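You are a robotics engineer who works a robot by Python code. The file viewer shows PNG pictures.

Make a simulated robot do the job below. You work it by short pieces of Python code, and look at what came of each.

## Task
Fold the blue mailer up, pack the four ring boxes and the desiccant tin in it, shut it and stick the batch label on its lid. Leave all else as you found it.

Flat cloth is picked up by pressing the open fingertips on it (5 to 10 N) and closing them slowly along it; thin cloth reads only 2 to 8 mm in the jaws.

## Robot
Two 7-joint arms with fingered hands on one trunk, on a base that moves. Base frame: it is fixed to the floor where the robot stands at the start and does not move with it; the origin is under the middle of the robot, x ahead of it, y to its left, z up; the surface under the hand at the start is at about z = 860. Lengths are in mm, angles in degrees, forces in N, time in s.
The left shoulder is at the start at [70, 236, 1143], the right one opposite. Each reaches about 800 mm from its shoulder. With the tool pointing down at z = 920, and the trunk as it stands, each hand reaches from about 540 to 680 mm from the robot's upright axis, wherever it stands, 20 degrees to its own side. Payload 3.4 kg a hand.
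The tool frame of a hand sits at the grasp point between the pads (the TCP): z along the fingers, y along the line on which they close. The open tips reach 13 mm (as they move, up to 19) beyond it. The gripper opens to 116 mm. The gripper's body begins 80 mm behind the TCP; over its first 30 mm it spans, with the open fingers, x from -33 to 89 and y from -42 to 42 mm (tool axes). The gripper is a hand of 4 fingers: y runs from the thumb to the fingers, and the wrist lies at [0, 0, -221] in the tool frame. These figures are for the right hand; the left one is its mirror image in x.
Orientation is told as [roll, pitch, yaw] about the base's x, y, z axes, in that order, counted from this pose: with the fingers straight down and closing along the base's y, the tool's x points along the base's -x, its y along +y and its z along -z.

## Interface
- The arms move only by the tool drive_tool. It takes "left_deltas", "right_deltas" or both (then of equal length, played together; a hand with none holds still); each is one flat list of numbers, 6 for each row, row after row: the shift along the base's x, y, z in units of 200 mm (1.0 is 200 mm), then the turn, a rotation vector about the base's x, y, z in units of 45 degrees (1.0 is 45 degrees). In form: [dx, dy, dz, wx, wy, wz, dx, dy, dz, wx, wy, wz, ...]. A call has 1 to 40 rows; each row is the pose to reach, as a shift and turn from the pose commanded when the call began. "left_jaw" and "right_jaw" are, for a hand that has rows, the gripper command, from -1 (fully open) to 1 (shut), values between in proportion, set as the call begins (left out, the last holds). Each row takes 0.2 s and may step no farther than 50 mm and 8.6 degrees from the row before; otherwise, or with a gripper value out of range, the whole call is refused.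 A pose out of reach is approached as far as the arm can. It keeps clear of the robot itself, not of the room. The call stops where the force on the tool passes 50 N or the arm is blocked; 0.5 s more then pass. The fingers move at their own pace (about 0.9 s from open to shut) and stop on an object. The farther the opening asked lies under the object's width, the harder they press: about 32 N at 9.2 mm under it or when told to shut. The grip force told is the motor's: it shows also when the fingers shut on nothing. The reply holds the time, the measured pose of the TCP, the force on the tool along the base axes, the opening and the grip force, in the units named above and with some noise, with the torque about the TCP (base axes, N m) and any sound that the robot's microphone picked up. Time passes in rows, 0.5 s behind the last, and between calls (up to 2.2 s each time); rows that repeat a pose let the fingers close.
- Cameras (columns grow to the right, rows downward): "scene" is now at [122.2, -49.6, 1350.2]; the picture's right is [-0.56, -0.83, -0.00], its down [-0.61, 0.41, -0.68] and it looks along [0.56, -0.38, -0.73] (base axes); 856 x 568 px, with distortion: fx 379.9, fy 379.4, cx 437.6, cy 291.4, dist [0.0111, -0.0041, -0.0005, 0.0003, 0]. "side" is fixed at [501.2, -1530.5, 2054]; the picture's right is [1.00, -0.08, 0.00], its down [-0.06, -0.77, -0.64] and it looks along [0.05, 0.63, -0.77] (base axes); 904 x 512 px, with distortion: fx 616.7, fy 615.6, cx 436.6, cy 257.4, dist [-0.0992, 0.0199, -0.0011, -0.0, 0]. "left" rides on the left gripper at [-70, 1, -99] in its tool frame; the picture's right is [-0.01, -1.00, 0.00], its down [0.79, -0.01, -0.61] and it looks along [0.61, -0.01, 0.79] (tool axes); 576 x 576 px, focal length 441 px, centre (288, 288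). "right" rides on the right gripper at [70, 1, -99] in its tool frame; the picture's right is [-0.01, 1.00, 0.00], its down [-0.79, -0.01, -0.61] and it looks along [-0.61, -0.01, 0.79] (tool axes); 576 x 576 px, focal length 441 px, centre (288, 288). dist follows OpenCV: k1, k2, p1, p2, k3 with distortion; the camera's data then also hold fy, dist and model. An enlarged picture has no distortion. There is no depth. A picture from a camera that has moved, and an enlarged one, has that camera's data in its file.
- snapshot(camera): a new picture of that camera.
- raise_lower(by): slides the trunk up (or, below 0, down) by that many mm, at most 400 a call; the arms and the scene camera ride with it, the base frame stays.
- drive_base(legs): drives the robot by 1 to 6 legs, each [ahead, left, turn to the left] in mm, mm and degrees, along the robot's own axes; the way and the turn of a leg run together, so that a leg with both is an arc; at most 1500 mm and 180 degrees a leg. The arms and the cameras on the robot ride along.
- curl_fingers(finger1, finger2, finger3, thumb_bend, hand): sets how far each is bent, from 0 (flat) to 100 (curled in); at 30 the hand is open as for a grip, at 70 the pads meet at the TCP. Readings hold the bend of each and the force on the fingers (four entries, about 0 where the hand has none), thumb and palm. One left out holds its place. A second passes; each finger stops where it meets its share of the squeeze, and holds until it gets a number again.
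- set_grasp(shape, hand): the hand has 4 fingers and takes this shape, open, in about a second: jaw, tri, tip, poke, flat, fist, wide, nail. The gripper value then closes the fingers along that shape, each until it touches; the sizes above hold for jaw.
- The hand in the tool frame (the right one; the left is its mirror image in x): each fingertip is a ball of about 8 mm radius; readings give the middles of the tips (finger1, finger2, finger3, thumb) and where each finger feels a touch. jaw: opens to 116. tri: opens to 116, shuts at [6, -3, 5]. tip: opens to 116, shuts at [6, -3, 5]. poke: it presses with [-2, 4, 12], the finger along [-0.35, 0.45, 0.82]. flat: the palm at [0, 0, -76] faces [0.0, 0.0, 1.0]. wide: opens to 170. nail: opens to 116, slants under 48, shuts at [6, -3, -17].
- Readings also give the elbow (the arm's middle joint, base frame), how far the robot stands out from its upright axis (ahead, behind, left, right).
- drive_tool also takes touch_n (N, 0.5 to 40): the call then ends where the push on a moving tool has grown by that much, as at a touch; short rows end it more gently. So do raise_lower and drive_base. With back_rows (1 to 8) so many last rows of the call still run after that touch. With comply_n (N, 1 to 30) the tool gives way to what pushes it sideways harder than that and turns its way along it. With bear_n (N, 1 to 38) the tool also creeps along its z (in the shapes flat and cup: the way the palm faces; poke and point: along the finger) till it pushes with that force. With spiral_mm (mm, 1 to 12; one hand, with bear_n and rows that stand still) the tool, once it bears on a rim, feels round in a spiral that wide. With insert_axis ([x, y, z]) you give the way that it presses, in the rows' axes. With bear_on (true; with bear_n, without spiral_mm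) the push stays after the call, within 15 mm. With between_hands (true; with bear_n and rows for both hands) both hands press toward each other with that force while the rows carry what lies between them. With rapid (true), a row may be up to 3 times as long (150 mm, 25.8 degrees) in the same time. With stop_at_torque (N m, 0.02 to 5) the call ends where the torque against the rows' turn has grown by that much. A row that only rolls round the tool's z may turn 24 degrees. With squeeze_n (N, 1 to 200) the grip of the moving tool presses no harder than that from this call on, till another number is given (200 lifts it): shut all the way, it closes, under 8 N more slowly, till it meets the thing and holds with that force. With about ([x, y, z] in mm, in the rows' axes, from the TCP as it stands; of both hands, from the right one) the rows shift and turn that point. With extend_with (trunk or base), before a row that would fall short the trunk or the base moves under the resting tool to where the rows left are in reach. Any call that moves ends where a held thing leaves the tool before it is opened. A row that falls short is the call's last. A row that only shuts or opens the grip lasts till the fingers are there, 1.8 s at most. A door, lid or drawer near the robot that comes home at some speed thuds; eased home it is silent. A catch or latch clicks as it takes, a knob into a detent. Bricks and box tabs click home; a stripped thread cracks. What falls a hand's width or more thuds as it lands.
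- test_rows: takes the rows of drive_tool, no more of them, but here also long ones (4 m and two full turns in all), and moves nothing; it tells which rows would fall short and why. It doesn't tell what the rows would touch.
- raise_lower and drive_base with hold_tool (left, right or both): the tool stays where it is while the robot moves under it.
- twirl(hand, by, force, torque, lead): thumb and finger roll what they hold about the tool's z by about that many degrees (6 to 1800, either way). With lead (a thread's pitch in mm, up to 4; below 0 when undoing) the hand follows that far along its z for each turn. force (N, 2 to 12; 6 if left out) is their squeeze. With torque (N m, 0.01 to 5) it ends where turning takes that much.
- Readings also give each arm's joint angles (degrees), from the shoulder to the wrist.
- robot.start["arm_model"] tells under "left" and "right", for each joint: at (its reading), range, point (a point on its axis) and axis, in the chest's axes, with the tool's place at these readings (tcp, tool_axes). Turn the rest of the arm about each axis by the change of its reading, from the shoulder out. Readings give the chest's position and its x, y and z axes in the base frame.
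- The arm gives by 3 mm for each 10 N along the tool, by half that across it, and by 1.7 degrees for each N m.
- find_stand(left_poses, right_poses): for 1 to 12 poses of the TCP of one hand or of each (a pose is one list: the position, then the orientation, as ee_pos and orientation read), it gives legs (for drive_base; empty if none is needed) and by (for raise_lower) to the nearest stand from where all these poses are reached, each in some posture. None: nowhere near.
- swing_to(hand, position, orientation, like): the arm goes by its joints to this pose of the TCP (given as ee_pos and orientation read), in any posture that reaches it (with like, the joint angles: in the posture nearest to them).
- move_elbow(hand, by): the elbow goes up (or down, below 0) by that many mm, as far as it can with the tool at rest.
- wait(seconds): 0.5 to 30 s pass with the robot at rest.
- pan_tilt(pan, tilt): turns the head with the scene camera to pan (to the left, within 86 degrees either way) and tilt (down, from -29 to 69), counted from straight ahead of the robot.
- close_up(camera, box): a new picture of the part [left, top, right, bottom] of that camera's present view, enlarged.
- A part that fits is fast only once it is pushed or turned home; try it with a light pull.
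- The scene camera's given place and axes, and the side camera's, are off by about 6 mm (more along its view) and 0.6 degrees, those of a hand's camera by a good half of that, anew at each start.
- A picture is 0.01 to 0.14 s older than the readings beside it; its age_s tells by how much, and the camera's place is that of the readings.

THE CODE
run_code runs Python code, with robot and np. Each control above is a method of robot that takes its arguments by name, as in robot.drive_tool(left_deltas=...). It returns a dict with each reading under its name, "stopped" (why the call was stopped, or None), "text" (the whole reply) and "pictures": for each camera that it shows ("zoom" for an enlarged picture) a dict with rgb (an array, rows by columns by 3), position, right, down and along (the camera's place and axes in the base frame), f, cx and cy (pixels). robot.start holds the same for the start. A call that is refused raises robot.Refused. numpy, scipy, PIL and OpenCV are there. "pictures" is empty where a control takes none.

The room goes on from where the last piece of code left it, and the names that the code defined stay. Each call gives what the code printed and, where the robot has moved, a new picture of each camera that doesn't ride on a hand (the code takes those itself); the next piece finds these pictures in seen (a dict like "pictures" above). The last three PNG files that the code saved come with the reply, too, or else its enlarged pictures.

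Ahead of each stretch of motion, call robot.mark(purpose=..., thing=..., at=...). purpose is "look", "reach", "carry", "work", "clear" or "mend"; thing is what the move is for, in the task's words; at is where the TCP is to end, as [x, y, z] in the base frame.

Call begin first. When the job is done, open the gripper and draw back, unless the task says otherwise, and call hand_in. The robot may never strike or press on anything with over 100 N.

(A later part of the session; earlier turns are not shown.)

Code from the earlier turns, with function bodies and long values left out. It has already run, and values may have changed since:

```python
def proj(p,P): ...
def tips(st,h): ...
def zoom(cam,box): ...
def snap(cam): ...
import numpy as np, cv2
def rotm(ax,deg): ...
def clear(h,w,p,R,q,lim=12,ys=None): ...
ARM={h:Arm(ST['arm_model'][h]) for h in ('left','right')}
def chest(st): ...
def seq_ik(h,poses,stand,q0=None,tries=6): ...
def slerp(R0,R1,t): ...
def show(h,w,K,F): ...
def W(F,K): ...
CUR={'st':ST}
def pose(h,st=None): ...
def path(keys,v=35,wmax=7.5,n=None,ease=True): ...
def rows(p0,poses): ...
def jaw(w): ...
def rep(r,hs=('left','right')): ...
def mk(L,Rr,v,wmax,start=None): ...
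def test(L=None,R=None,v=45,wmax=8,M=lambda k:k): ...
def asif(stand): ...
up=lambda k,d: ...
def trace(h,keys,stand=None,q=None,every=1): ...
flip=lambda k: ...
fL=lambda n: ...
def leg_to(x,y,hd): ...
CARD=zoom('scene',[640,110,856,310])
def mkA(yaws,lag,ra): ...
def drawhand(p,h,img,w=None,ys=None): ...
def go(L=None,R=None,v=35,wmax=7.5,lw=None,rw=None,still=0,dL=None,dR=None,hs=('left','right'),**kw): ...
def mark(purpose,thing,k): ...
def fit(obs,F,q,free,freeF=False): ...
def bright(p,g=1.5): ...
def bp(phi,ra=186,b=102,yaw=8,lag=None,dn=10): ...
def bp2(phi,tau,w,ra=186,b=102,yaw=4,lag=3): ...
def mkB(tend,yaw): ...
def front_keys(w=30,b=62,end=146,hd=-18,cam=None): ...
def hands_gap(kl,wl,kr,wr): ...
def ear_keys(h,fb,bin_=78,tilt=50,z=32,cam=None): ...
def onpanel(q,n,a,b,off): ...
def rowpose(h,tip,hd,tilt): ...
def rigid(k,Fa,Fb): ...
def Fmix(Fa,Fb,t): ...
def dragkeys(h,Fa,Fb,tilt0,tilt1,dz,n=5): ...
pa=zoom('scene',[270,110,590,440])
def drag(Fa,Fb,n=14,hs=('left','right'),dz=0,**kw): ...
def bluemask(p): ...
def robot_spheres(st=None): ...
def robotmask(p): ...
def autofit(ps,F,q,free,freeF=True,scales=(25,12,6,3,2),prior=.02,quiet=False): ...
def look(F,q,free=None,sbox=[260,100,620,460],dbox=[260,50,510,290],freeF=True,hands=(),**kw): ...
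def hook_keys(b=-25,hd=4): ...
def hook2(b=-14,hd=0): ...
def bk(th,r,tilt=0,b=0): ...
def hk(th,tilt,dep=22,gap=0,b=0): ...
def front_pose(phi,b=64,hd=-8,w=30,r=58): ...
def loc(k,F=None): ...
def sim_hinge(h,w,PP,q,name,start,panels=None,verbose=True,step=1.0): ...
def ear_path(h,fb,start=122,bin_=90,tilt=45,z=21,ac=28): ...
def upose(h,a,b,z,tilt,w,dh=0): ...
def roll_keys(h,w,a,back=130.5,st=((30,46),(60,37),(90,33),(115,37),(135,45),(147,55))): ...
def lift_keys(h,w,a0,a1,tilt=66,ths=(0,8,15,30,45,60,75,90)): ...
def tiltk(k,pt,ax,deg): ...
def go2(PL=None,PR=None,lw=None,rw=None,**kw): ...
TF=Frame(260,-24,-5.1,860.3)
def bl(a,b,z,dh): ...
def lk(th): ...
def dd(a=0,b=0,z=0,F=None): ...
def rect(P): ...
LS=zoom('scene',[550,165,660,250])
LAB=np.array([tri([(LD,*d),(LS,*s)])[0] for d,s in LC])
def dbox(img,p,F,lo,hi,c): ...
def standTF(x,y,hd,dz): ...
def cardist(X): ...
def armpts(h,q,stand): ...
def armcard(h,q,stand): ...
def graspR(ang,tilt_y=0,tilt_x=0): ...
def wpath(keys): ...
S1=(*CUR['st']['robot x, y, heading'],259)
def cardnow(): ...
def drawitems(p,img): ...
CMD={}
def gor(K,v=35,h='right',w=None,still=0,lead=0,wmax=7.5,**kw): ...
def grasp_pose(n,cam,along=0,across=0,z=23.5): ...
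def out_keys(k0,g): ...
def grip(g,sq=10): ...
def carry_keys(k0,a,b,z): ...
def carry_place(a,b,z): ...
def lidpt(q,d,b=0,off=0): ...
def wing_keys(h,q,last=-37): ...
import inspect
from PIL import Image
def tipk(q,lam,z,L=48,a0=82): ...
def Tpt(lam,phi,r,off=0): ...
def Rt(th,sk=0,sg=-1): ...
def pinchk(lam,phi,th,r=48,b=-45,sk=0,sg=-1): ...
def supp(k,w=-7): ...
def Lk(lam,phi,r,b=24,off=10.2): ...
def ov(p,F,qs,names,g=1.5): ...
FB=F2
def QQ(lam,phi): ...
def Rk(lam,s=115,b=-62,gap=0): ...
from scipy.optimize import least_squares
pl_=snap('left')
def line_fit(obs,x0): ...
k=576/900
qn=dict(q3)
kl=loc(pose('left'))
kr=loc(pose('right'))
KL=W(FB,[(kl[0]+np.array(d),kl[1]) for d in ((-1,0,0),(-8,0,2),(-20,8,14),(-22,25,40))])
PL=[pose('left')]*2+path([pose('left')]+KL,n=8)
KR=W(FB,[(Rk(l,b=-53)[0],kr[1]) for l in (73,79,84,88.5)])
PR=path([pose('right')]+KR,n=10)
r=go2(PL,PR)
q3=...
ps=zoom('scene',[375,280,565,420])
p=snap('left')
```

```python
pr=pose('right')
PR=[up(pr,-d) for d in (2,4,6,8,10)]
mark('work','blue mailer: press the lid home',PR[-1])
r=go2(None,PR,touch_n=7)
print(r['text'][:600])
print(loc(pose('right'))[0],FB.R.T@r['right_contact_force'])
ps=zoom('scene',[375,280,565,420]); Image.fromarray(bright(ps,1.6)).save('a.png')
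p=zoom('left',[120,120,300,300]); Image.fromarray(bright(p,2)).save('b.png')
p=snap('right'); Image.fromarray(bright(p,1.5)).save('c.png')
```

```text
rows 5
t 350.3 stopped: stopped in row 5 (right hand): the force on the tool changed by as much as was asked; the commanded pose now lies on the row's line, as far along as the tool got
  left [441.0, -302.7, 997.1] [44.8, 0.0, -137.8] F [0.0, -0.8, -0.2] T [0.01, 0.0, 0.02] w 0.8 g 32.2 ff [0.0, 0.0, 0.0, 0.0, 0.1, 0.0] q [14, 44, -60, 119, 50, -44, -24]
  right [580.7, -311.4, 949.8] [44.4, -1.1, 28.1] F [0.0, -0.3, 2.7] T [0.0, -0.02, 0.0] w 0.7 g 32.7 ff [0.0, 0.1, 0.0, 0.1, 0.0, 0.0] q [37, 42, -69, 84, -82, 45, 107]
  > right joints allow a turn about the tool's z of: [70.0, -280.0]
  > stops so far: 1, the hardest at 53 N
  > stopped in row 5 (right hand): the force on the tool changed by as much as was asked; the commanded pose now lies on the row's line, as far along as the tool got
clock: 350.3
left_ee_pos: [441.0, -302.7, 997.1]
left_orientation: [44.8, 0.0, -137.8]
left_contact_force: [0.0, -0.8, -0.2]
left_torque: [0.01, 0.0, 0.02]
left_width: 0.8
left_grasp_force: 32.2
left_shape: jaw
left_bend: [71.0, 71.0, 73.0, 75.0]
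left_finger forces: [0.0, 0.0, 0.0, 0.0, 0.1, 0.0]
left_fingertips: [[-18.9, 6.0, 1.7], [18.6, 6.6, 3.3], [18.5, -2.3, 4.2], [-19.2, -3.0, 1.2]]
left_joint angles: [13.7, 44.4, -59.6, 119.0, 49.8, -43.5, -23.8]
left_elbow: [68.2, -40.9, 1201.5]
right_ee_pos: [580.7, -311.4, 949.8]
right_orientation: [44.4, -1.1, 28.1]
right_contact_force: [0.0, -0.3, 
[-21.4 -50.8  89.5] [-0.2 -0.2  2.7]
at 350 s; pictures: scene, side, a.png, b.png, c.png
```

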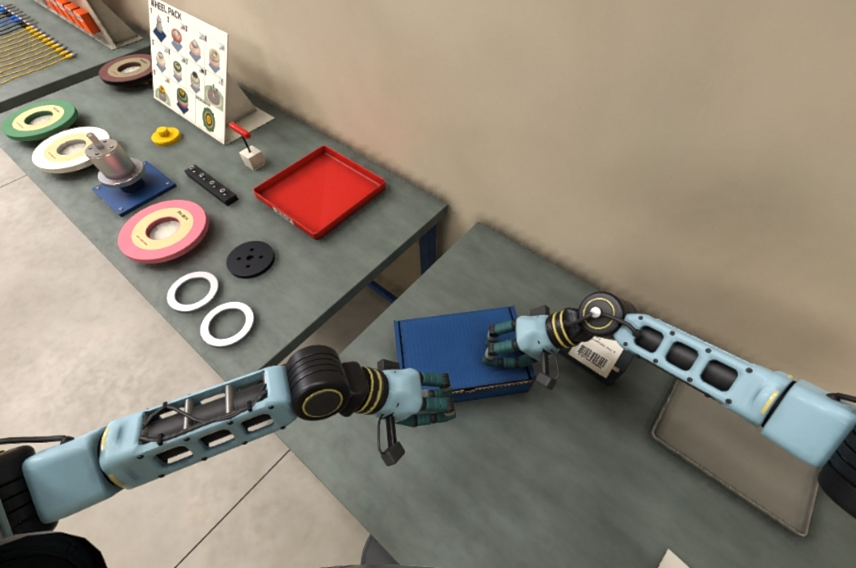

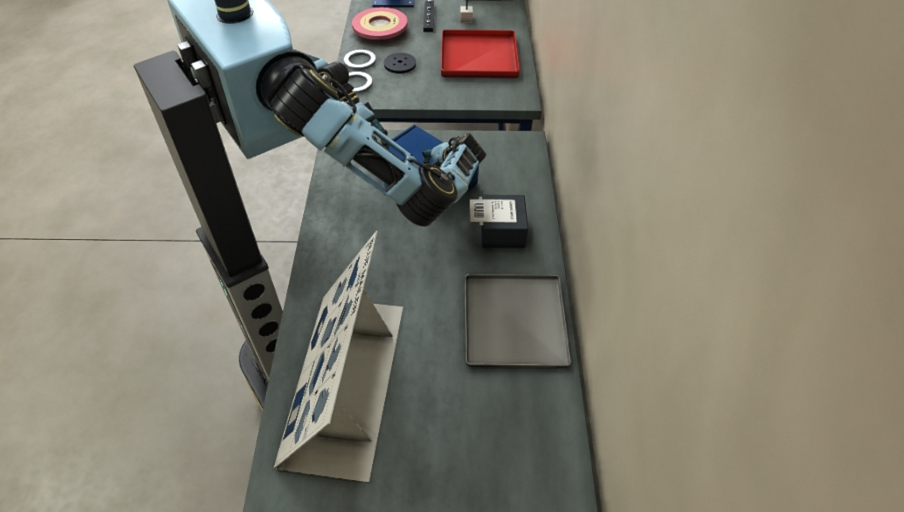

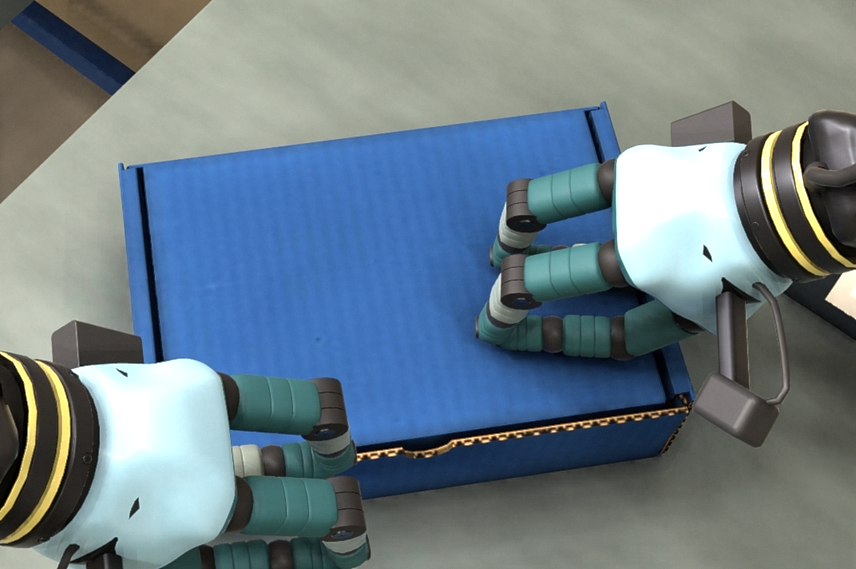

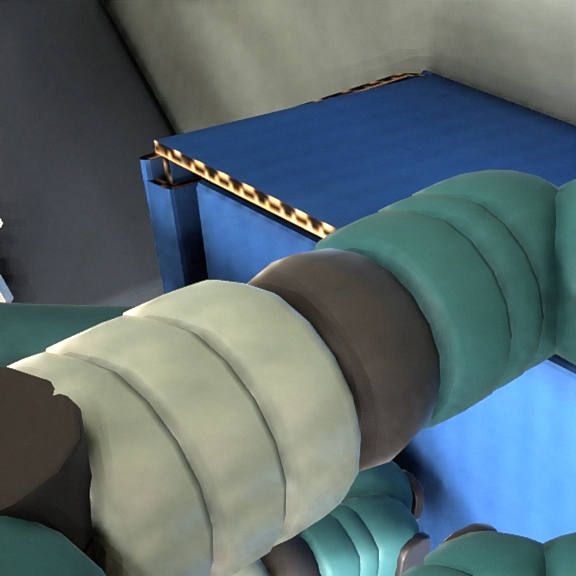

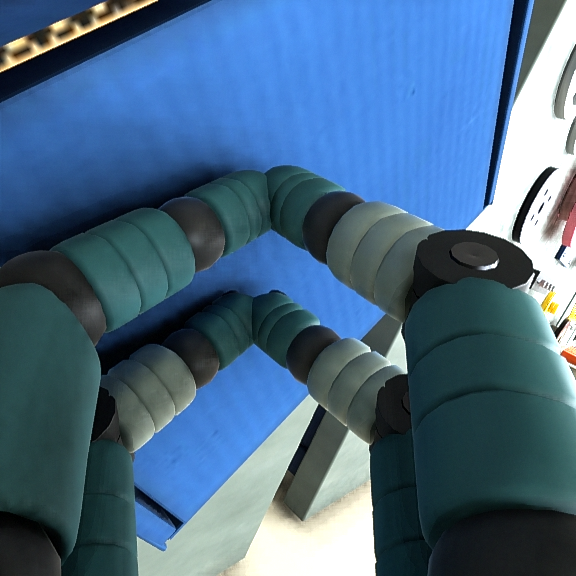

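```python
import os
print([f for f in os.listdir('.') if f.endswith('png')])
pics=[(k,v['rgb'].shape,np.round(v['position'])) for k,v in globals().items() if isinstance(v,dict) and 'rgb' in v]
print(pics)
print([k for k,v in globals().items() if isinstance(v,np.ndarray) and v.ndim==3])
print(np.round(LAB,1), [np.round(TF.l(p),1) for p in LAB])
pd_=zoom('side',[460,185,540,255]); Image.fromarray(pd_['rgb']).save('a.png')
pd_=zoom('side',[265,220,415,490]); Image.fromarray(pd_['rgb']).save('b.png')
```

```text
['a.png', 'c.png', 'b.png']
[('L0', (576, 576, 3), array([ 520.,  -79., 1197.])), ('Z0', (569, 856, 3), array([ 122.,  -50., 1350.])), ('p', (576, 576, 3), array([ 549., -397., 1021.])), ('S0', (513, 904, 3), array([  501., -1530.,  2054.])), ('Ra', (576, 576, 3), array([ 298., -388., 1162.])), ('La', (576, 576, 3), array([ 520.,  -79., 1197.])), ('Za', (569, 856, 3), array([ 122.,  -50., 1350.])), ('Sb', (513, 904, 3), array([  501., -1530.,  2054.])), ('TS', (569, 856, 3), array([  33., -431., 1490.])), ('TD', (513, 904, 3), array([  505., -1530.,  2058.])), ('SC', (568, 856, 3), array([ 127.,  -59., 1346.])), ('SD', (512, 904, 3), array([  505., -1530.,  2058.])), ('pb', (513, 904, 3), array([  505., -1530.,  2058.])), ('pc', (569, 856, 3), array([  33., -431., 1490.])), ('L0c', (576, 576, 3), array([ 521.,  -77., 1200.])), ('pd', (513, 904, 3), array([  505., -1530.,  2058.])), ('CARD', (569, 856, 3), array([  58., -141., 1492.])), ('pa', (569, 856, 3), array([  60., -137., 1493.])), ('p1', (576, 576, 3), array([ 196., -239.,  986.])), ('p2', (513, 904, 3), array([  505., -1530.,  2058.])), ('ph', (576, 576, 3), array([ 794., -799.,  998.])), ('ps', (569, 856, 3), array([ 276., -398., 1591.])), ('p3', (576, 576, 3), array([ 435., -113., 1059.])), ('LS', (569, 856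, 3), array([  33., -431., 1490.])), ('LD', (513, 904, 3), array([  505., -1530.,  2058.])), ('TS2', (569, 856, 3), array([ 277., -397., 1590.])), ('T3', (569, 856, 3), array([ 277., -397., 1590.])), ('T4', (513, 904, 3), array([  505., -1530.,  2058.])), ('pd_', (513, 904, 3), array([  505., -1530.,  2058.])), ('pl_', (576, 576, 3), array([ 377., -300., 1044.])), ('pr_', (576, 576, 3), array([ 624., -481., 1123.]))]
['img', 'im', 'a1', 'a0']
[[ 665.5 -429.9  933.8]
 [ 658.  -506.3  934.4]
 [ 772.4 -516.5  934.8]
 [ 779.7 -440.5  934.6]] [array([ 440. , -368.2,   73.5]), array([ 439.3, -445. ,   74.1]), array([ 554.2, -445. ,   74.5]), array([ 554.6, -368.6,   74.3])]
at 350 s; pictures: a.png, b.png
```

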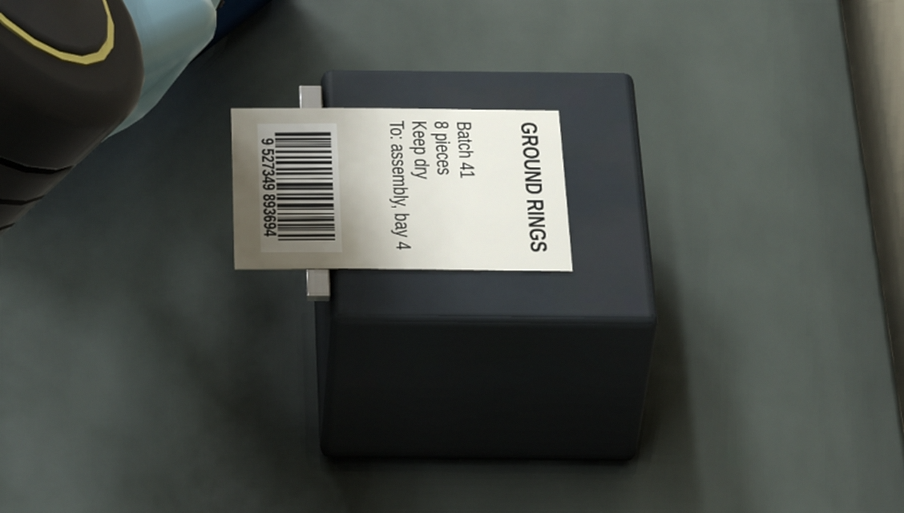

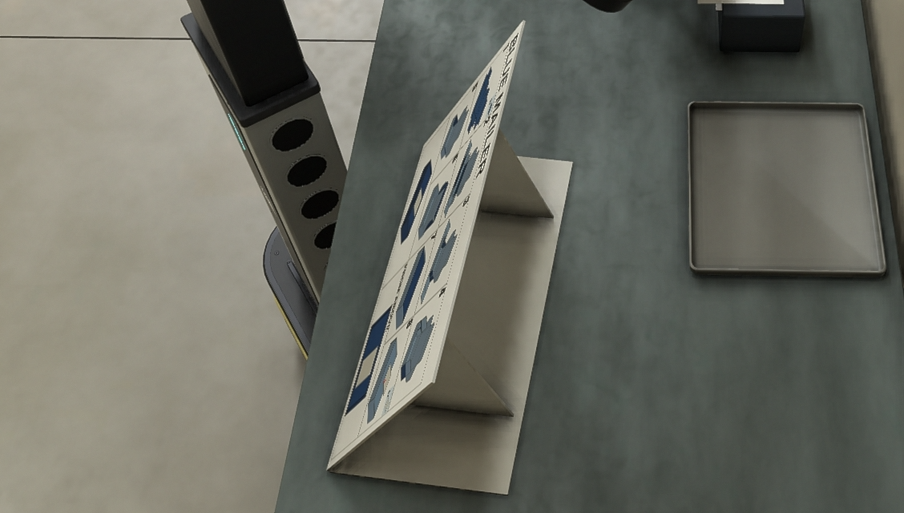

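```python
Image.fromarray(CARD['rgb']).resize((1712,1138),Image.BICUBIC).save('a.png')
Image.fromarray(pa['rgb']).save('b.png')
Image.fromarray(LS['rgb']).save('c.png')
```

```text
at 350 s; pictures: a.png, b.png, c.png
```

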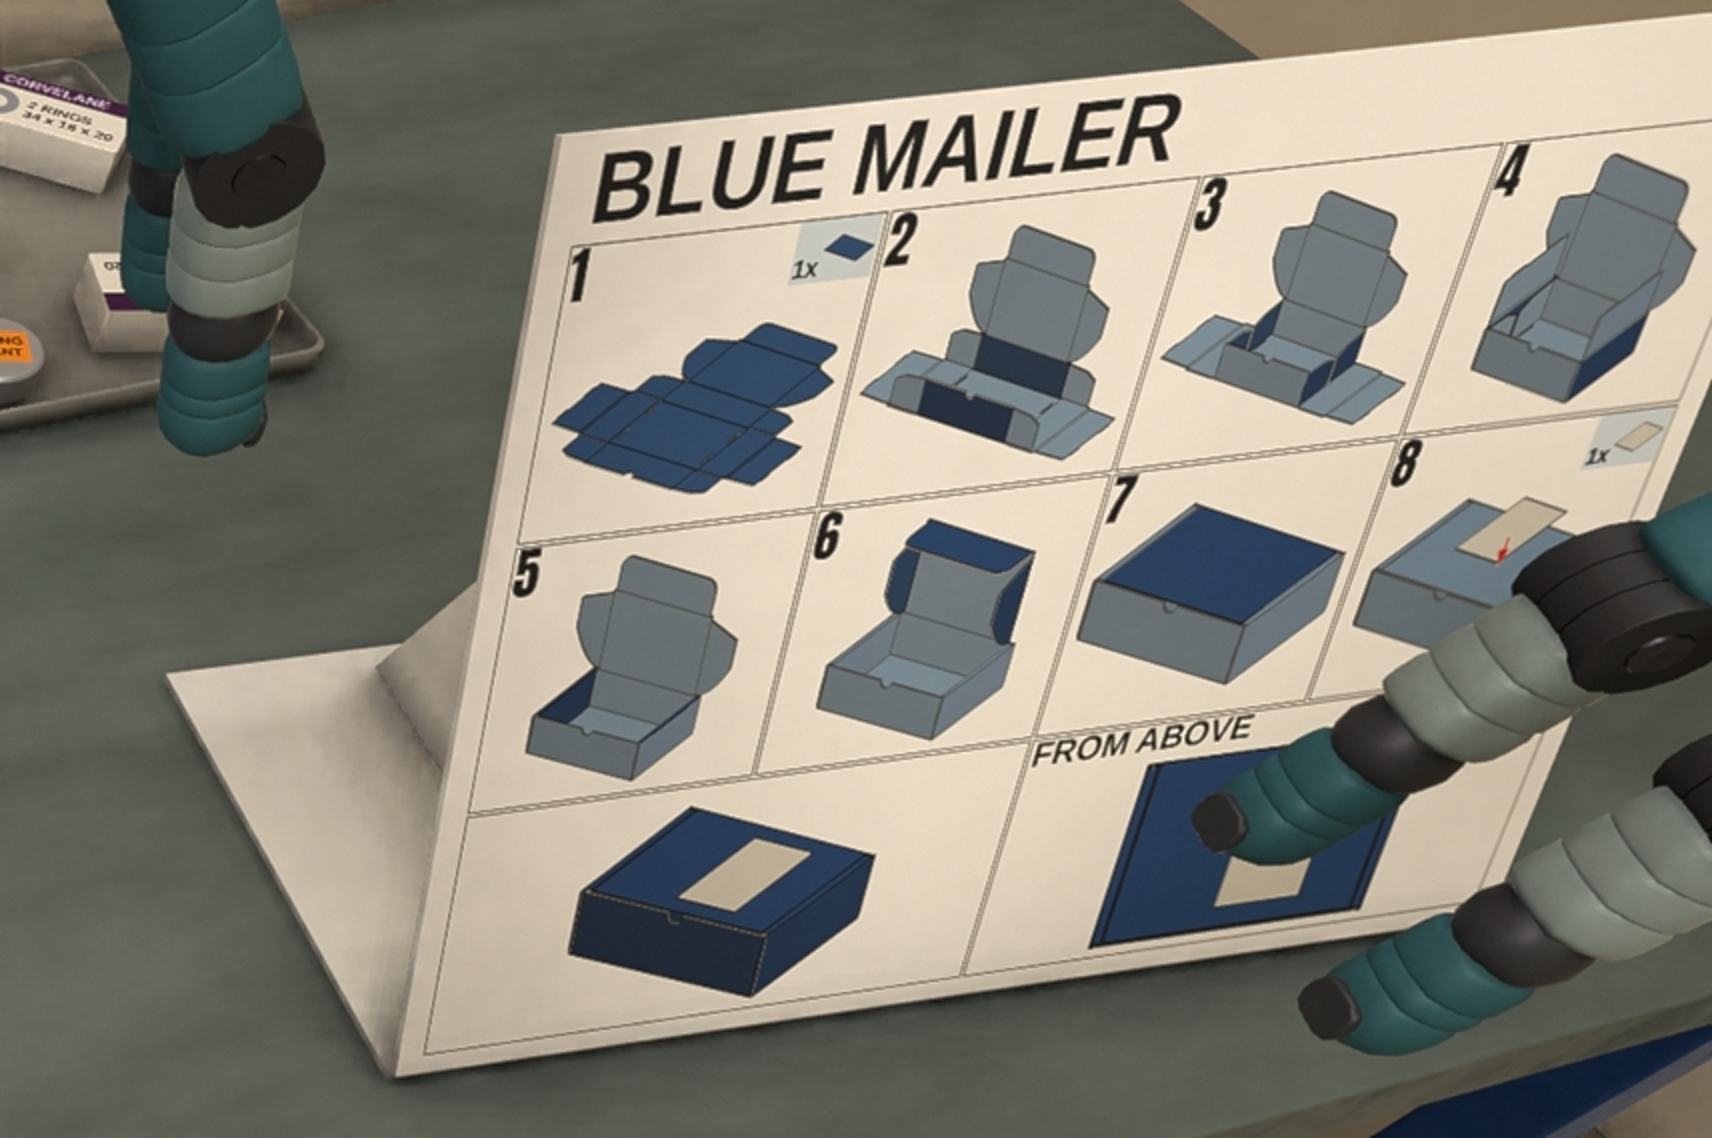

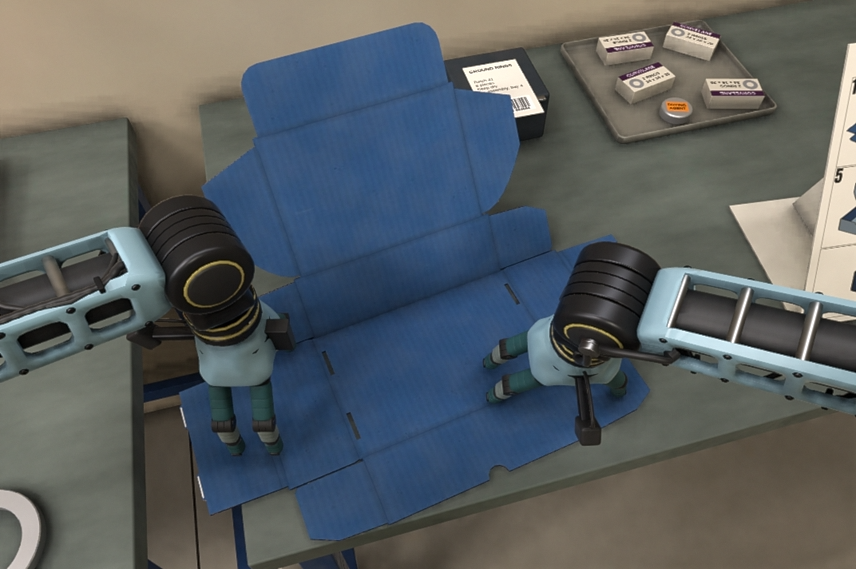

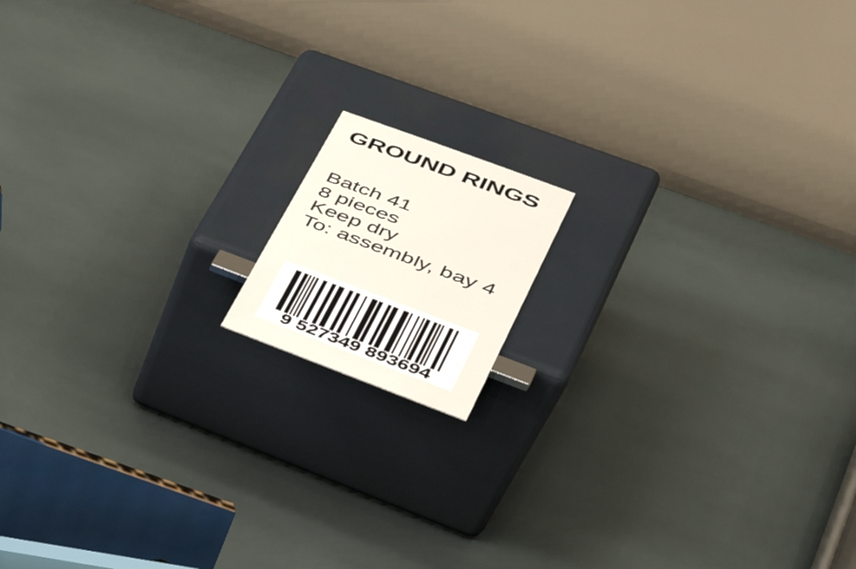

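```python
def Rlab(hd,tau,sg=1):
    h=np.array([np.cos(np.radians(hd)),np.sin(np.radians(hd)),0]); t=np.radians(tau); z=h*np.sin(t)+np.array([0,0,-np.cos(t)]); y=sg*(h*np.cos(t)+np.array([0,0,np.sin(t)]))
    return np.column_stack([np.cross(y,z),y,z])
pin=TF.w(np.array([451.5,-406.7,74.2]))
def labk(p,hd,tau,sg=1):
    R=Rlab(hd,tau,sg); return p-5*R[:,2],R
print(CUR['st']['chest'] if 'chest' in CUR['st'] else [k for k in CUR['st'] if 'chest' in k], S1)
for h in ('left','right'):
  for sg in (1,):
    for tau in (55,70):
        g=labk(pin,-5.3,tau,sg); pre=(g[0]-TF.R@np.array([45,0,-15]),g[1]); pl=labk(FB.w(np.array([-41,-18,102.])),FB.th,tau,sg)
        k0=pose(h); mid=((k0[0]+pre[0])/2+[0,0,50],slerp(k0[1],pre[1],.5))
        print(h,sg,tau); trace(h,[mid,pre,g,up(g,50),up(pl,50),pl])
```

```text
['chest position', 'chest axes'] (160.3, -468.1, 30.2, 259)
left 1 55
0 [  7  15 -58 111   9 -52   5] err 0 marg 25 elbow [ 117.  -159.9 1135.7]
1 [ 19 -13 -76  63 -32 -42  63] err 0 marg 10 elbow [ 222.4 -254.2 1158.4]
2 [ 33 -22 -89  39 -25 -35  79] err 23 marg 1 elbow [ 278.2 -270.3 1198.7]
3 [ 36 -17 -88  57 -16 -46  70] err 12 marg 1 elbow [ 283.2 -243.4 1198.9]
4 [ 13  -2 -72  90 -43 -89  82] err 0 marg 8 elbow [ 177.7 -224.2 1138.9]
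5 [  9  -4 -69  79 -48 -81  87] err 0 marg 19 elbow [ 168.6 -240.4 1136.8]
left 1 70
0 [  1  16 -55 110   7 -40   1] err 0 marg 25 elbow [  90.5 -169.6 1133.1]
1 [ 11 -14 -70  55 -76 -31  93] err 0 marg 9 elbow [ 196.8 -274.2 1150.2]
2 [ 27 -22 -89  27 -70 -34 118] err 70 marg 1 elbow [ 259.5 -281.2 1186.3]
3 [ 28 -17 -87  51 -51 -39  94] err 55 marg 1 elbow [ 258.6 -255.3 1180.5]
4 [  8  -4 -73  81 -64 -84  91] err 0 marg 9 elbow [ 161.7 -243.  1135.3]
5 [  8  -7 -73  67 -66 -80 101] err 0 marg 16 elbow [ 168.5 -254.8 1138. ]
right 1 55
0 [ -29   -9    2  123 -158   51  136] err 0 marg 6 elbow [ 223.5 -650.  1152.8]
1 [ -24  -22   20  114 -137   -2   81] err 364 marg 1 elbow [ 221.5 -591.9 1156.5]
2 [-15  12 -24 101 -50 -61  79] err 0 marg 11 elbow [ 318.5 -694.7 1135.8]
3 [-15  16 -25 111 -45 -69  74] err 0 marg 33 elbow [ 328.1 -710.  1139.3]
4 [ -9  25 -49 119 -31 -55  53] err 0 marg 24 elbow [ 367.9 -727.6 1146.9]
5 [ -7  25 -51 109 -37 -49  62] err 0 marg 25 elbow [ 371.3 -723.2 1145.8]
right 1 70
0 [ -33   -9    2  121 -148   39  123] err 0 marg 14 elbow [ 209.1 -657.6 1160.4]
1 [-25   1 -22  96 -86 -56  98] err 46 marg 1 elbow [ 253.2 -674.6 1144.2]
2 [-14  12 -30  90 -73 -62 101] err 0 marg 26 elbow [ 324.2 -692.3 1134.9]
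3 [-16  16 -30 102 -67 -66  92] err 0 marg 36 elbow [ 325.2 -710.9 1139.6]
4 [-11  28 -52 112 -60 -45  78] err 0 marg 32 elbow [ 362.8 -741.1 1151.7]
5 [ -8  26 -55 101 -69 -42  91] err 0 marg 33 elbow [ 366.5 -728.3 1147. ]
at 350 s; pictures: none, as the robot has not moved
```

```python
st=CUR['st']; c,Rc=chest(st); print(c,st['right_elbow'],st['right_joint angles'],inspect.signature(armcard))
A=ARM['right']
def sols(h,k,n=60):
    A=ARM[h]; rs=np.random.RandomState(1); out=[]
    for i in range(n):
        q=np.clip(np.array([30,45,-60,95,-30,-60,60.])+rs.uniform(-1,1,7)*[50,40,50,20,120,60,110],A.rng[:,0]+5,A.rng[:,1]-5)
        q,e,er=A.ik(Rc.T@(k[0]-c),Rc.T@k[1],q,it=80)
        if e+er<1: out.append((Rc@A.fk(q)[2][3]+c,q,A.margin(q).min()))
    return sorted(out,key=lambda o:o[0][2])
for tau in (55,):
    g=labk(pin,-5.3,tau); pl=labk(FB.w(np.array([-41,-18,102.])),FB.th,tau)
    for nm,k in (('grasp',g),('place',pl)):
        print(nm,tau)
        for e,q,m in sols('right',k)[::3]: print('  ',np.round(e),np.round(q).astype(int),round(m))
```

```text
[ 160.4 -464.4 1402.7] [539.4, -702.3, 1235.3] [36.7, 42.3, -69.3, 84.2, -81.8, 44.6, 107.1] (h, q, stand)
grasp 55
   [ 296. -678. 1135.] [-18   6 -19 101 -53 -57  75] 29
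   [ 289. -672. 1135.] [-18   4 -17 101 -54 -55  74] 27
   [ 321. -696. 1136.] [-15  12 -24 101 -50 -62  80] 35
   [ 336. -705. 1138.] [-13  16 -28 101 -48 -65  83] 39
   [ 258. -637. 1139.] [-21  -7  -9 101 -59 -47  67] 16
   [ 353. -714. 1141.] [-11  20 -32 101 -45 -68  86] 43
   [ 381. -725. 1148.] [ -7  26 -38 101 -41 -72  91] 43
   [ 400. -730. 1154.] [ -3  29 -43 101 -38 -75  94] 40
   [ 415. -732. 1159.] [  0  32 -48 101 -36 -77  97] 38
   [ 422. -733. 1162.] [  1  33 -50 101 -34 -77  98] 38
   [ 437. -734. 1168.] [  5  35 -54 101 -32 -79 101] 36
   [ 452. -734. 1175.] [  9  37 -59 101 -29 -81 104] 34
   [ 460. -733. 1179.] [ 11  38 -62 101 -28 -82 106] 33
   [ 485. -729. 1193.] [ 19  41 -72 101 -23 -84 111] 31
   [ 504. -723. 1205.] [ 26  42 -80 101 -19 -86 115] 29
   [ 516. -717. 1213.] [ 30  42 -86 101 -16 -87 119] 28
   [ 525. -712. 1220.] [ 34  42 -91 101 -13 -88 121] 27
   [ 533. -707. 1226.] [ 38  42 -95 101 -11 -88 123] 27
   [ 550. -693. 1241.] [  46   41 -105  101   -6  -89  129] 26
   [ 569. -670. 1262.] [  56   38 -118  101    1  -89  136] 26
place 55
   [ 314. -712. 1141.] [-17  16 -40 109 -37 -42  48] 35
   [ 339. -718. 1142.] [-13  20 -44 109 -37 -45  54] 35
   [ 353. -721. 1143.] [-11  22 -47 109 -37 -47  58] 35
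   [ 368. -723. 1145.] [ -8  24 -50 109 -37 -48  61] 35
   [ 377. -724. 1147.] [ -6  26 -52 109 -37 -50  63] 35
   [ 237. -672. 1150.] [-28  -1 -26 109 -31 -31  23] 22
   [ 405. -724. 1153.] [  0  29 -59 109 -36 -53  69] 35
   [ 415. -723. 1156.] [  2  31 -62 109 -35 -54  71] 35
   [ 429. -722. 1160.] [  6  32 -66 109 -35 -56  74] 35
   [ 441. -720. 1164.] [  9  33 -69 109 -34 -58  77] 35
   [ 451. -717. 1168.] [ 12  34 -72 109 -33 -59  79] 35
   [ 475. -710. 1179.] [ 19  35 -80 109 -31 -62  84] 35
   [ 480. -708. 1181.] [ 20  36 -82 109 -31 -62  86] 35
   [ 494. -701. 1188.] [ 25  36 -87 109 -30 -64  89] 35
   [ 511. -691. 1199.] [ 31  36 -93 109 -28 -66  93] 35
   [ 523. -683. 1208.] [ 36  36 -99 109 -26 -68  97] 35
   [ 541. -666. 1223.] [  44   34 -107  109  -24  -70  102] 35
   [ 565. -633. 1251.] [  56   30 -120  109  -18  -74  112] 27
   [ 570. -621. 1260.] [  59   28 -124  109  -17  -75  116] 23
at 350 s; pictures: none, as the robot has not moved
```

```python
def labk(p,hd,tau,sk=0):
    R=Rlab(hd,tau); R=rotm(R[:,1],sk)@R; return p-5*R[:,2],R
k0=pose('left')
for stand in ((160.3,-468.1,30.2,259),(160.3,-468.1,30.2,190),(160.3,-468.1,18,259),(160.3,-468.1,15,200)):
  for tau,sk in ((50,0),(50,-15),(60,0),(60,-15)):
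    g=labk(pin,-5.3,tau,sk); pre=(g[0]-TF.R@np.array([45,0,-10]),g[1]); pl=labk(FB.w(np.array([-41,-18,102.])),FB.th,tau,sk)
    s,o=seq_ik('left',[pre,g,up(g,50),up(pl,50),pl],stand,q0=[10,10,-60,90,0,-50,40],tries=1)
    print(stand[2:],tau,sk,'score %.0f'%s,np.round(o[1][0]).astype(int),np.round(o[4][0]).astype(int))
print(ARM['left'].rng.T)
```

```text
(30.2, 259) 50 0 score 0 [ 34 -22 -88  44 -14 -40  70] [ 18   0 -78  84 -32 -88  90]
(30.2, 259) 50 -15 score 8 [ 31 -15 -75  50   6 -24  39] [  3   7 -64  96 -40 -65  80]
(30.2, 259) 60 0 score 1 [ 29 -21 -88  41 -39 -35  88] [ 11  -2 -75  78 -50 -83  93]
(30.2, 259) 60 -15 score 8 [ 22 -15 -67  48 -22 -13  50] [ -5   3 -59  90 -61 -56  84]
(30.2, 190) 50 0 score 6 [ 32 -17 -78  64 -11 -52  55] [ 14  -1 -70  97 -37 -94  77]
(30.2, 190) 50 -15 score 13 [ 31 -10 -72  68   9 -39  35] [  8   9 -66 108 -34 -77  74]
(30.2, 190) 60 0 score 8 [ 24 -15 -76  64 -30 -44  63] [  7  -3 -69  93 -54 -87  80]
(30.2, 190) 60 -15 score 15 [ 25  -8 -70  69  -7 -28  40] [ -2   6 -62 104 -53 -66  74]
(18, 259) 50 0 score 14 [ 22  -9 -66  62 -26 -46  60] [  1   3 -57  94 -47 -85  83]
(18, 259) 50 -15 score 22 [ 22  -1 -63  67  -3 -31  41] [ -8  11 -52 104 -46 -66  80]
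(18, 259) 60 0 score 14 [ 17  -9 -64  59 -48 -38  74] [ -4   0 -57  87 -63 -80  89]
(18, 259) 60 -15 score 20 [ 15  -3 -58  65 -26 -20  51] [-15   6 -48  98 -66 -57  86]
(15, 200) 50 0 score 17 [ 21  -4 -63  79 -21 -57  52] [ -4   2 -53 107 -51 -90  73]
(15, 200) 50 -15 score 19 [ 21   4 -59  84  -1 -44  39] [ -7  15 -52 117 -42 -76  76]
(15, 200) 60 0 score 20 [ 15  -3 -62  78 -38 -48  61] [ -7   1 -54 102 -64 -85  79]
(15, 200) 60 -15 score 23 [ 16   5 -59  83 -16 -32  46] [-14  11 -51 112 -60 -68  79]
[[ -66.  -23. -147.    2. -164. -115. -172.]
 [ 170.  147.  147.  144.  164.  115.  172.]]
at 350 s; pictures: none, as the robot has not moved
```

```python
qn=dict(qn,back=90,lid=90,tuck=90)
def tob(k): return loc(k)
for tau,sk,dy in ((55,0,0),(55,-8,-8),(55,-15,-12)):
    p_=pin+TF.R@np.array([1,dy,0])
    g=labk(p_,-5.3,tau,sk); pre=(g[0]-45*g[1][:,2],g[1]); pl=labk(FB.w(np.array([-41,-18+dy,102.])),FB.th,tau,sk)
    mid=(np.array([540,-400,1015.]),slerp(k0[1],pre[1],.6))
    K=[mid,pre,g,up(g,75),up(pl,70),pl]
    print(tau,sk,[min([v[0] for v in clear('left',30,*loc(k),qn,99).values()]+[99]) for k in K[:3]]); test(L=K)
```

```text
55 0 [53.7, 29.5, 34.0]
left hand would fall short: row 3, 4, 5, 6 (row 3: the arm would meet the robot's body; short by 45.0 mm and 0.0 degrees; another posture of the arm reaches the last pose; with extend_with the robot looks for a place from which the rows are in reach)
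left fingertips at the last pose, as now bent (base frame): [[556.0, -313.0, 968.0], [532.0, -284.0, 968.0], [529.0, -287.0, 960.0], [553.0, -316.0, 960.0]]
55 -8 [52.6, 25.9, 28.9]
left hand would fall short: row 3, 4, 5 (row 3: the arm would meet the robot's body; short by 22.0 mm and 0.0 degrees; another posture of the arm reaches the last pose; with extend_with the robot looks for a place from which the rows are in reach)
left fingertips at the last pose, as now bent (base frame): [[560.0, -320.0, 969.0], [539.0, -288.0, 967.0], [536.0, -291.0, 959.0], [556.0, -323.0, 962.0]]
55 -15 [51.7, 20.0, 22.5]
left hand would fall short: row 3, 4, 5, 6 (row 3: the arm would meet the other arm; short by 33.0 mm and 0.0 degrees; another posture of the arm reaches the last pose; with extend_with the robot looks for a place from which the rows are in reach)
left fingertips at the last pose, as now bent (base frame): [[561.0, -323.0, 971.0], [543.0, -290.0, 965.0], [540.0, -293.0, 957.0], [557.0, -327.0, 963.0]]
at 350 s; pictures: scene, side
```

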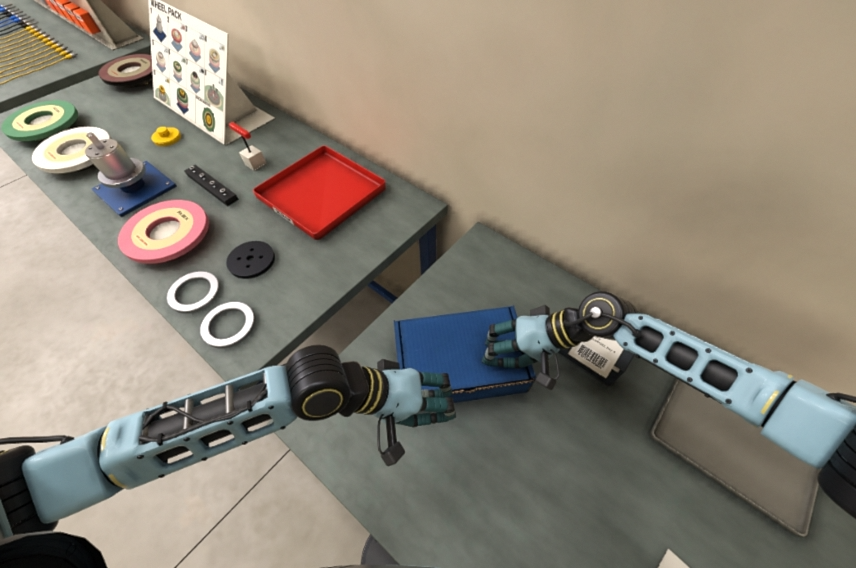

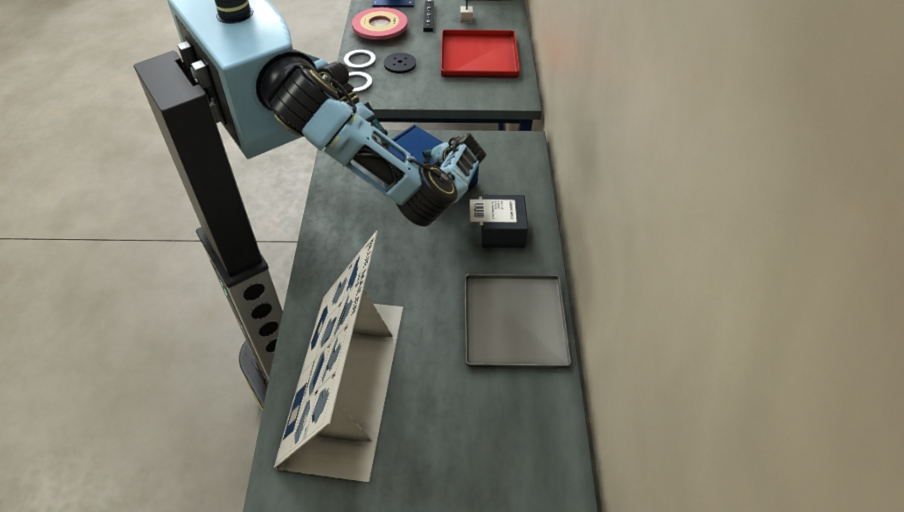

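```python
c0=np.array([160.3,-468.1,0]); 
def unturn(k,deg):
    Q=rotm((0,0,1),-deg); return c0+Q@(k[0]-c0),Q@k[1]
pr=pose('right')
KR=[up(pr,35),(FB.w(np.array([0,-150,260.])),pr[1])]
trace('right',KR)
for turn in (-12,-16,-20):
  for tau,sk in ((55,0),):
    g=labk(pin+TF.R@np.array([1,0,0]),-5.3,tau,sk); pre=(g[0]-45*g[1][:,2],g[1]); pl=labk(FB.w(np.array([-41,-18,102.])),FB.th,tau,sk)
    pz=(FB.w(np.array([45,-18,90.])),Rlab(FB.th-10,35))
    K=[pre,g,up(g,80),up(pl,70),pl,pz]
    KL=[k0,k0]+[unturn(k,turn) for k in K]
    print(turn,tau,sk)
    a=rows(pose('left'),KL); b=rows(pr,KR+[KR[-1]]*(len(KL)-2))
    print(robot.test_rows(left_deltas=a,right_deltas=b)['text'][:330])
```

```text
0 [ 40  46 -71  90 -81  45 112] err 0 marg 54 elbow [ 549.1 -715.9 1250.4]
1 [ 54  60 -65  94 -67  62 110] err 0 marg 49 elbow [ 565.2 -759.4 1318.9]
-12 55 0
every row is in reach
left fingertips at the last pose, as now bent (base frame): [[567.0, -163.0, 951.0], [542.0, -135.0, 951.0], [537.0, -139.0, 945.0], [562.0, -168.0, 946.0]]
right fingertips at the last pose, as now bent (base frame): [[645.0, -373.0, 1120.0], [681.0, -360.0, 1118.0], [684.0, -365.0, 1112.0], [649.0, -379.0
-16 55 0
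every row is in reach
left fingertips at the last pose, as now bent (base frame): [[545.0, -135.0, 951.0], [518.0, -109.0, 951.0], [513.0, -114.0, 945.0], [540.0, -140.0, 946.0]]
right fingertips at the last pose, as now bent (base frame): [[645.0, -373.0, 1120.0], [681.0, -360.0, 1118.0], [684.0, -365.0, 1112.0], [649.0, -379.0
-20 55 0
every row is in reach
left fingertips at the last pose, as now bent (base frame): [[521.0, -109.0, 951.0], [492.0, -84.0, 951.0], [488.0, -90.0, 945.0], [516.0, -115.0, 946.0]]
right fingertips at the last pose, as now bent (base frame): [[645.0, -373.0, 1120.0], [681.0, -360.0, 1118.0], [684.0, -365.0, 1112.0], [649.0, -379.0,
at 350 s; pictures: scene, side
```

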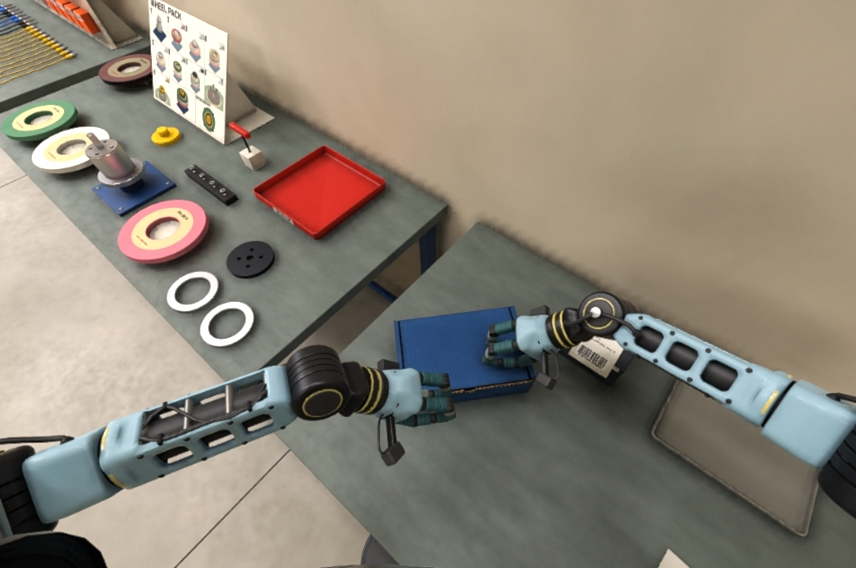

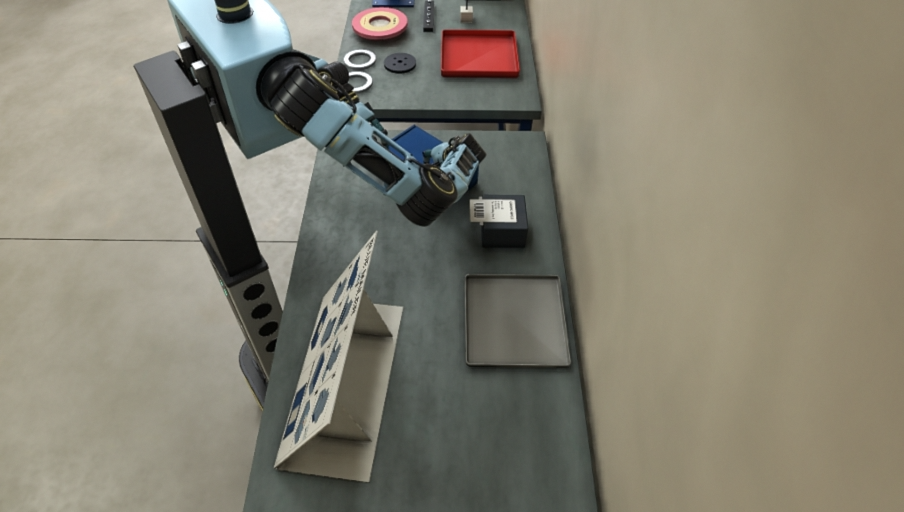

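```python
CMD['right']=None
K=[up(pr,20),(pr[0]+FB.R@np.array([2,-22,55.]),pr[1])]
mark('clear','blue mailer: lid',K[-1])
r=gor(K,v=16)
ps=zoom('scene',[375,280,565,420]); Image.fromarray(bright(ps,1.6)).save('a.png')
p=zoom('left',[120,120,300,300]); Image.fromarray(bright(p,2)).save('b.png')
p=snap('right'); Image.fromarray(bright(p,1.5)).save('c.png')
```

```text
6 rows t 351.8 err [ 0.6  2.1 -0.9] F [-0.8, -0.5, 0.0] w 0.6 ff [0.0, 0.1, 0.1, 0.0, 0.0] q [40, 49, -67, 92, -80, 49, 112]  []
at 352 s; pictures: scene, side, a.png, b.png, c.png
```

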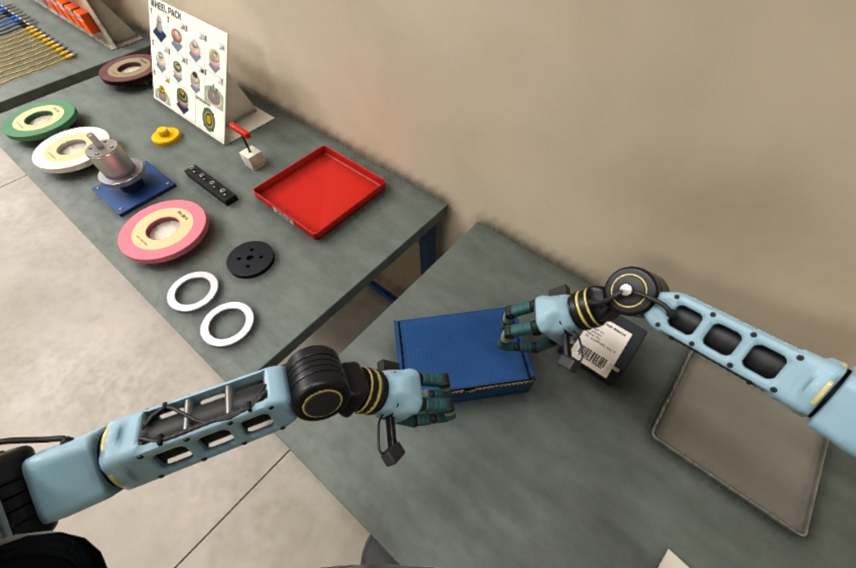

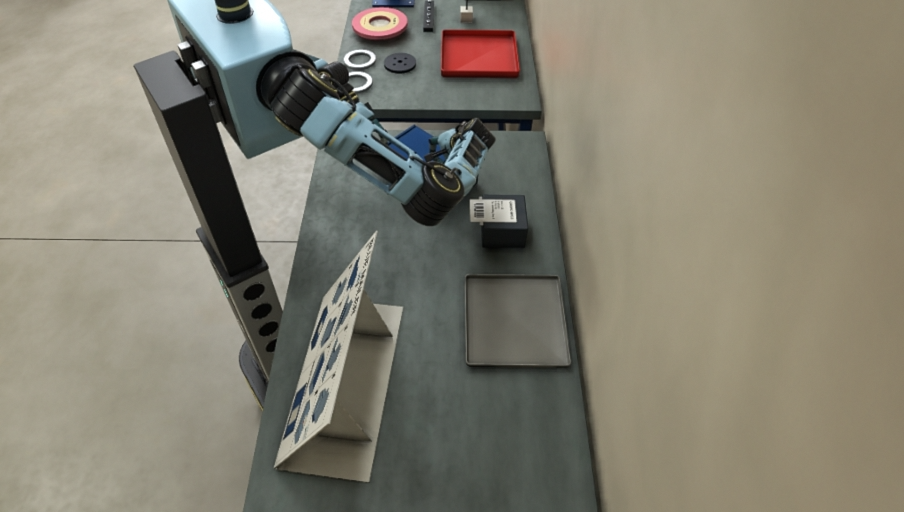

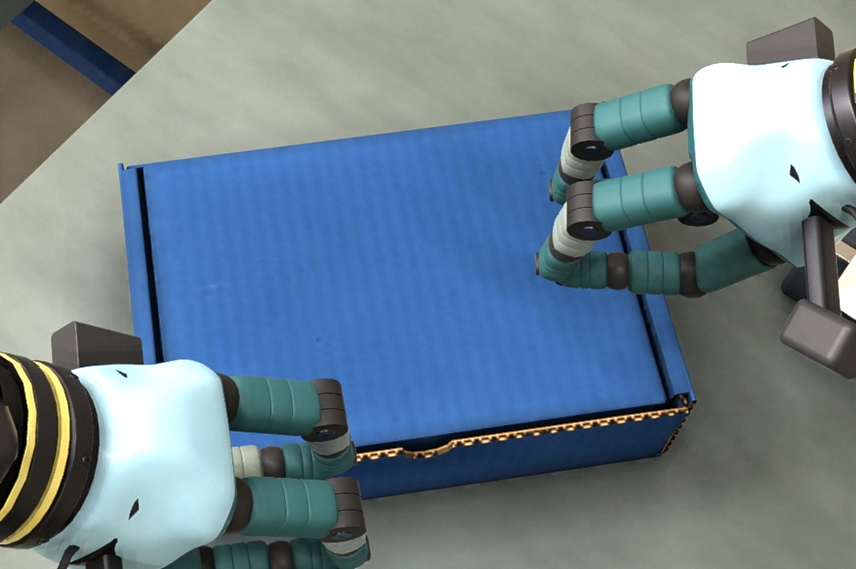

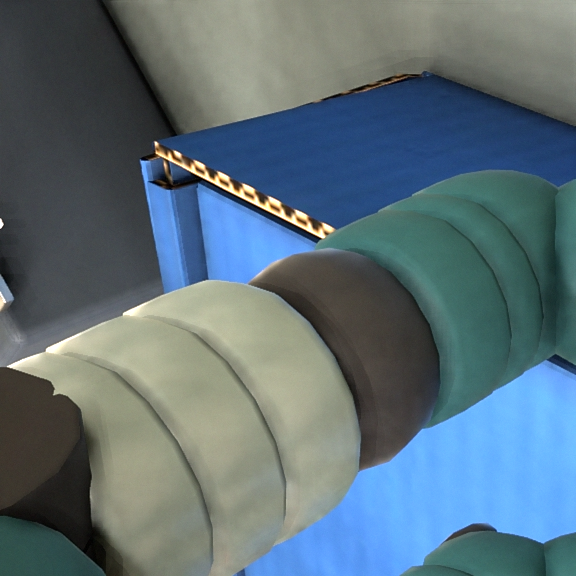

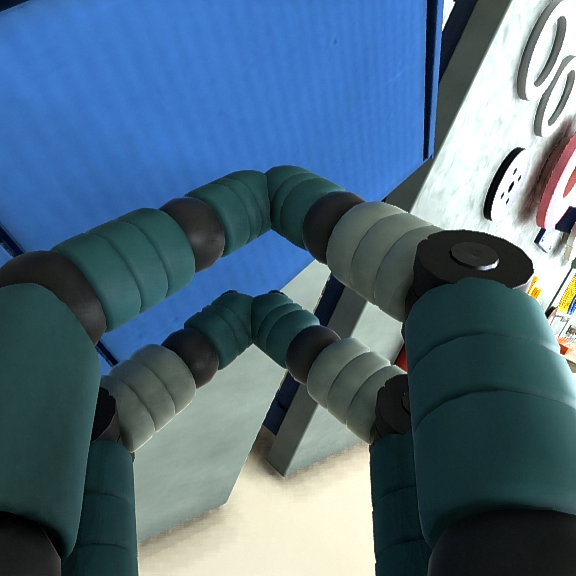

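```python
K=[(FB.w(np.array([-10,-235,320.])),pr[1])]
test(R=K); trace('right',K)
mark('clear','blue mailer',K[-1])
r=gor(K,v=38)
print(r['right_elbow'])
assert r['right_elbow'][2]>1300
mark('reach','batch label',unturn(pose('left'),15))
r=rep(robot.drive_base(legs=[[0,0,-15]])); CUR['st']=r; CMD['left']=CMD['right']=None
print(r['chest position'],r['chest axes'],r['right_elbow'])
ps=zoom('scene',[250,250,600,480]); Image.fromarray(bright(ps,1.3)).save('a.png')
```

```text
every row is in reach
right fingertips at the last pose, as now bent (base frame): [[694.0, -445.0, 1181.0], [730.0, -432.0, 1179.0], [734.0, -438.0, 1172.0], [699.0, -451.0, 1175.0]]
0 [ 57  67 -59  88 -60  75 103] err 0 marg 40 elbow [ 558.7 -783.9 1346.2]
8 rows t 354.1 err [ 2.7 -1.3  1.5] F [0.1, -0.5, -0.4] w 0.6 ff [0.1, 0.0, 0.0, 0.0, 0.0] q [53, 66, -53, 88, -62, 77, 105]  []
[559.7, -788.1, 1335.8]
t 355.5 stopped: None
  left [472.7, -380.0, 996.1] [44.8, 0.0, -152.7] F [0.4, 0.0, 0.4] T [0.0, 0.0, -0.02] w 0.8 g 32.2 ff [0.0, 0.1, 0.1, 0.0, 0.0, 0.0] q [14, 44, -60, 119, 50, -44, -24]
  right [703.1, -584.5, 1183.3] [44.5, -1.1, 13.2] F [-0.3, -0.2, -0.3] T [-0.02, -0.07, -0.01] w 0.6 g 31.7 ff [0.0, 0.1, 0.0, 0.0, 0.0, 0.1] q [53, 66, -53, 88, -62, 77, 105]
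  > stops so far: 1, the hardest at 53 N
[160.9, -464.4, 1402.7] [[0.9651, 0.262, -0.0023], [-0.262, 0.9651, 0.0], [0.0022, 0.0006, 1.0]] [461.4, -878.4, 1338.6]
at 355 s; pictures: scene, side, a.png
```

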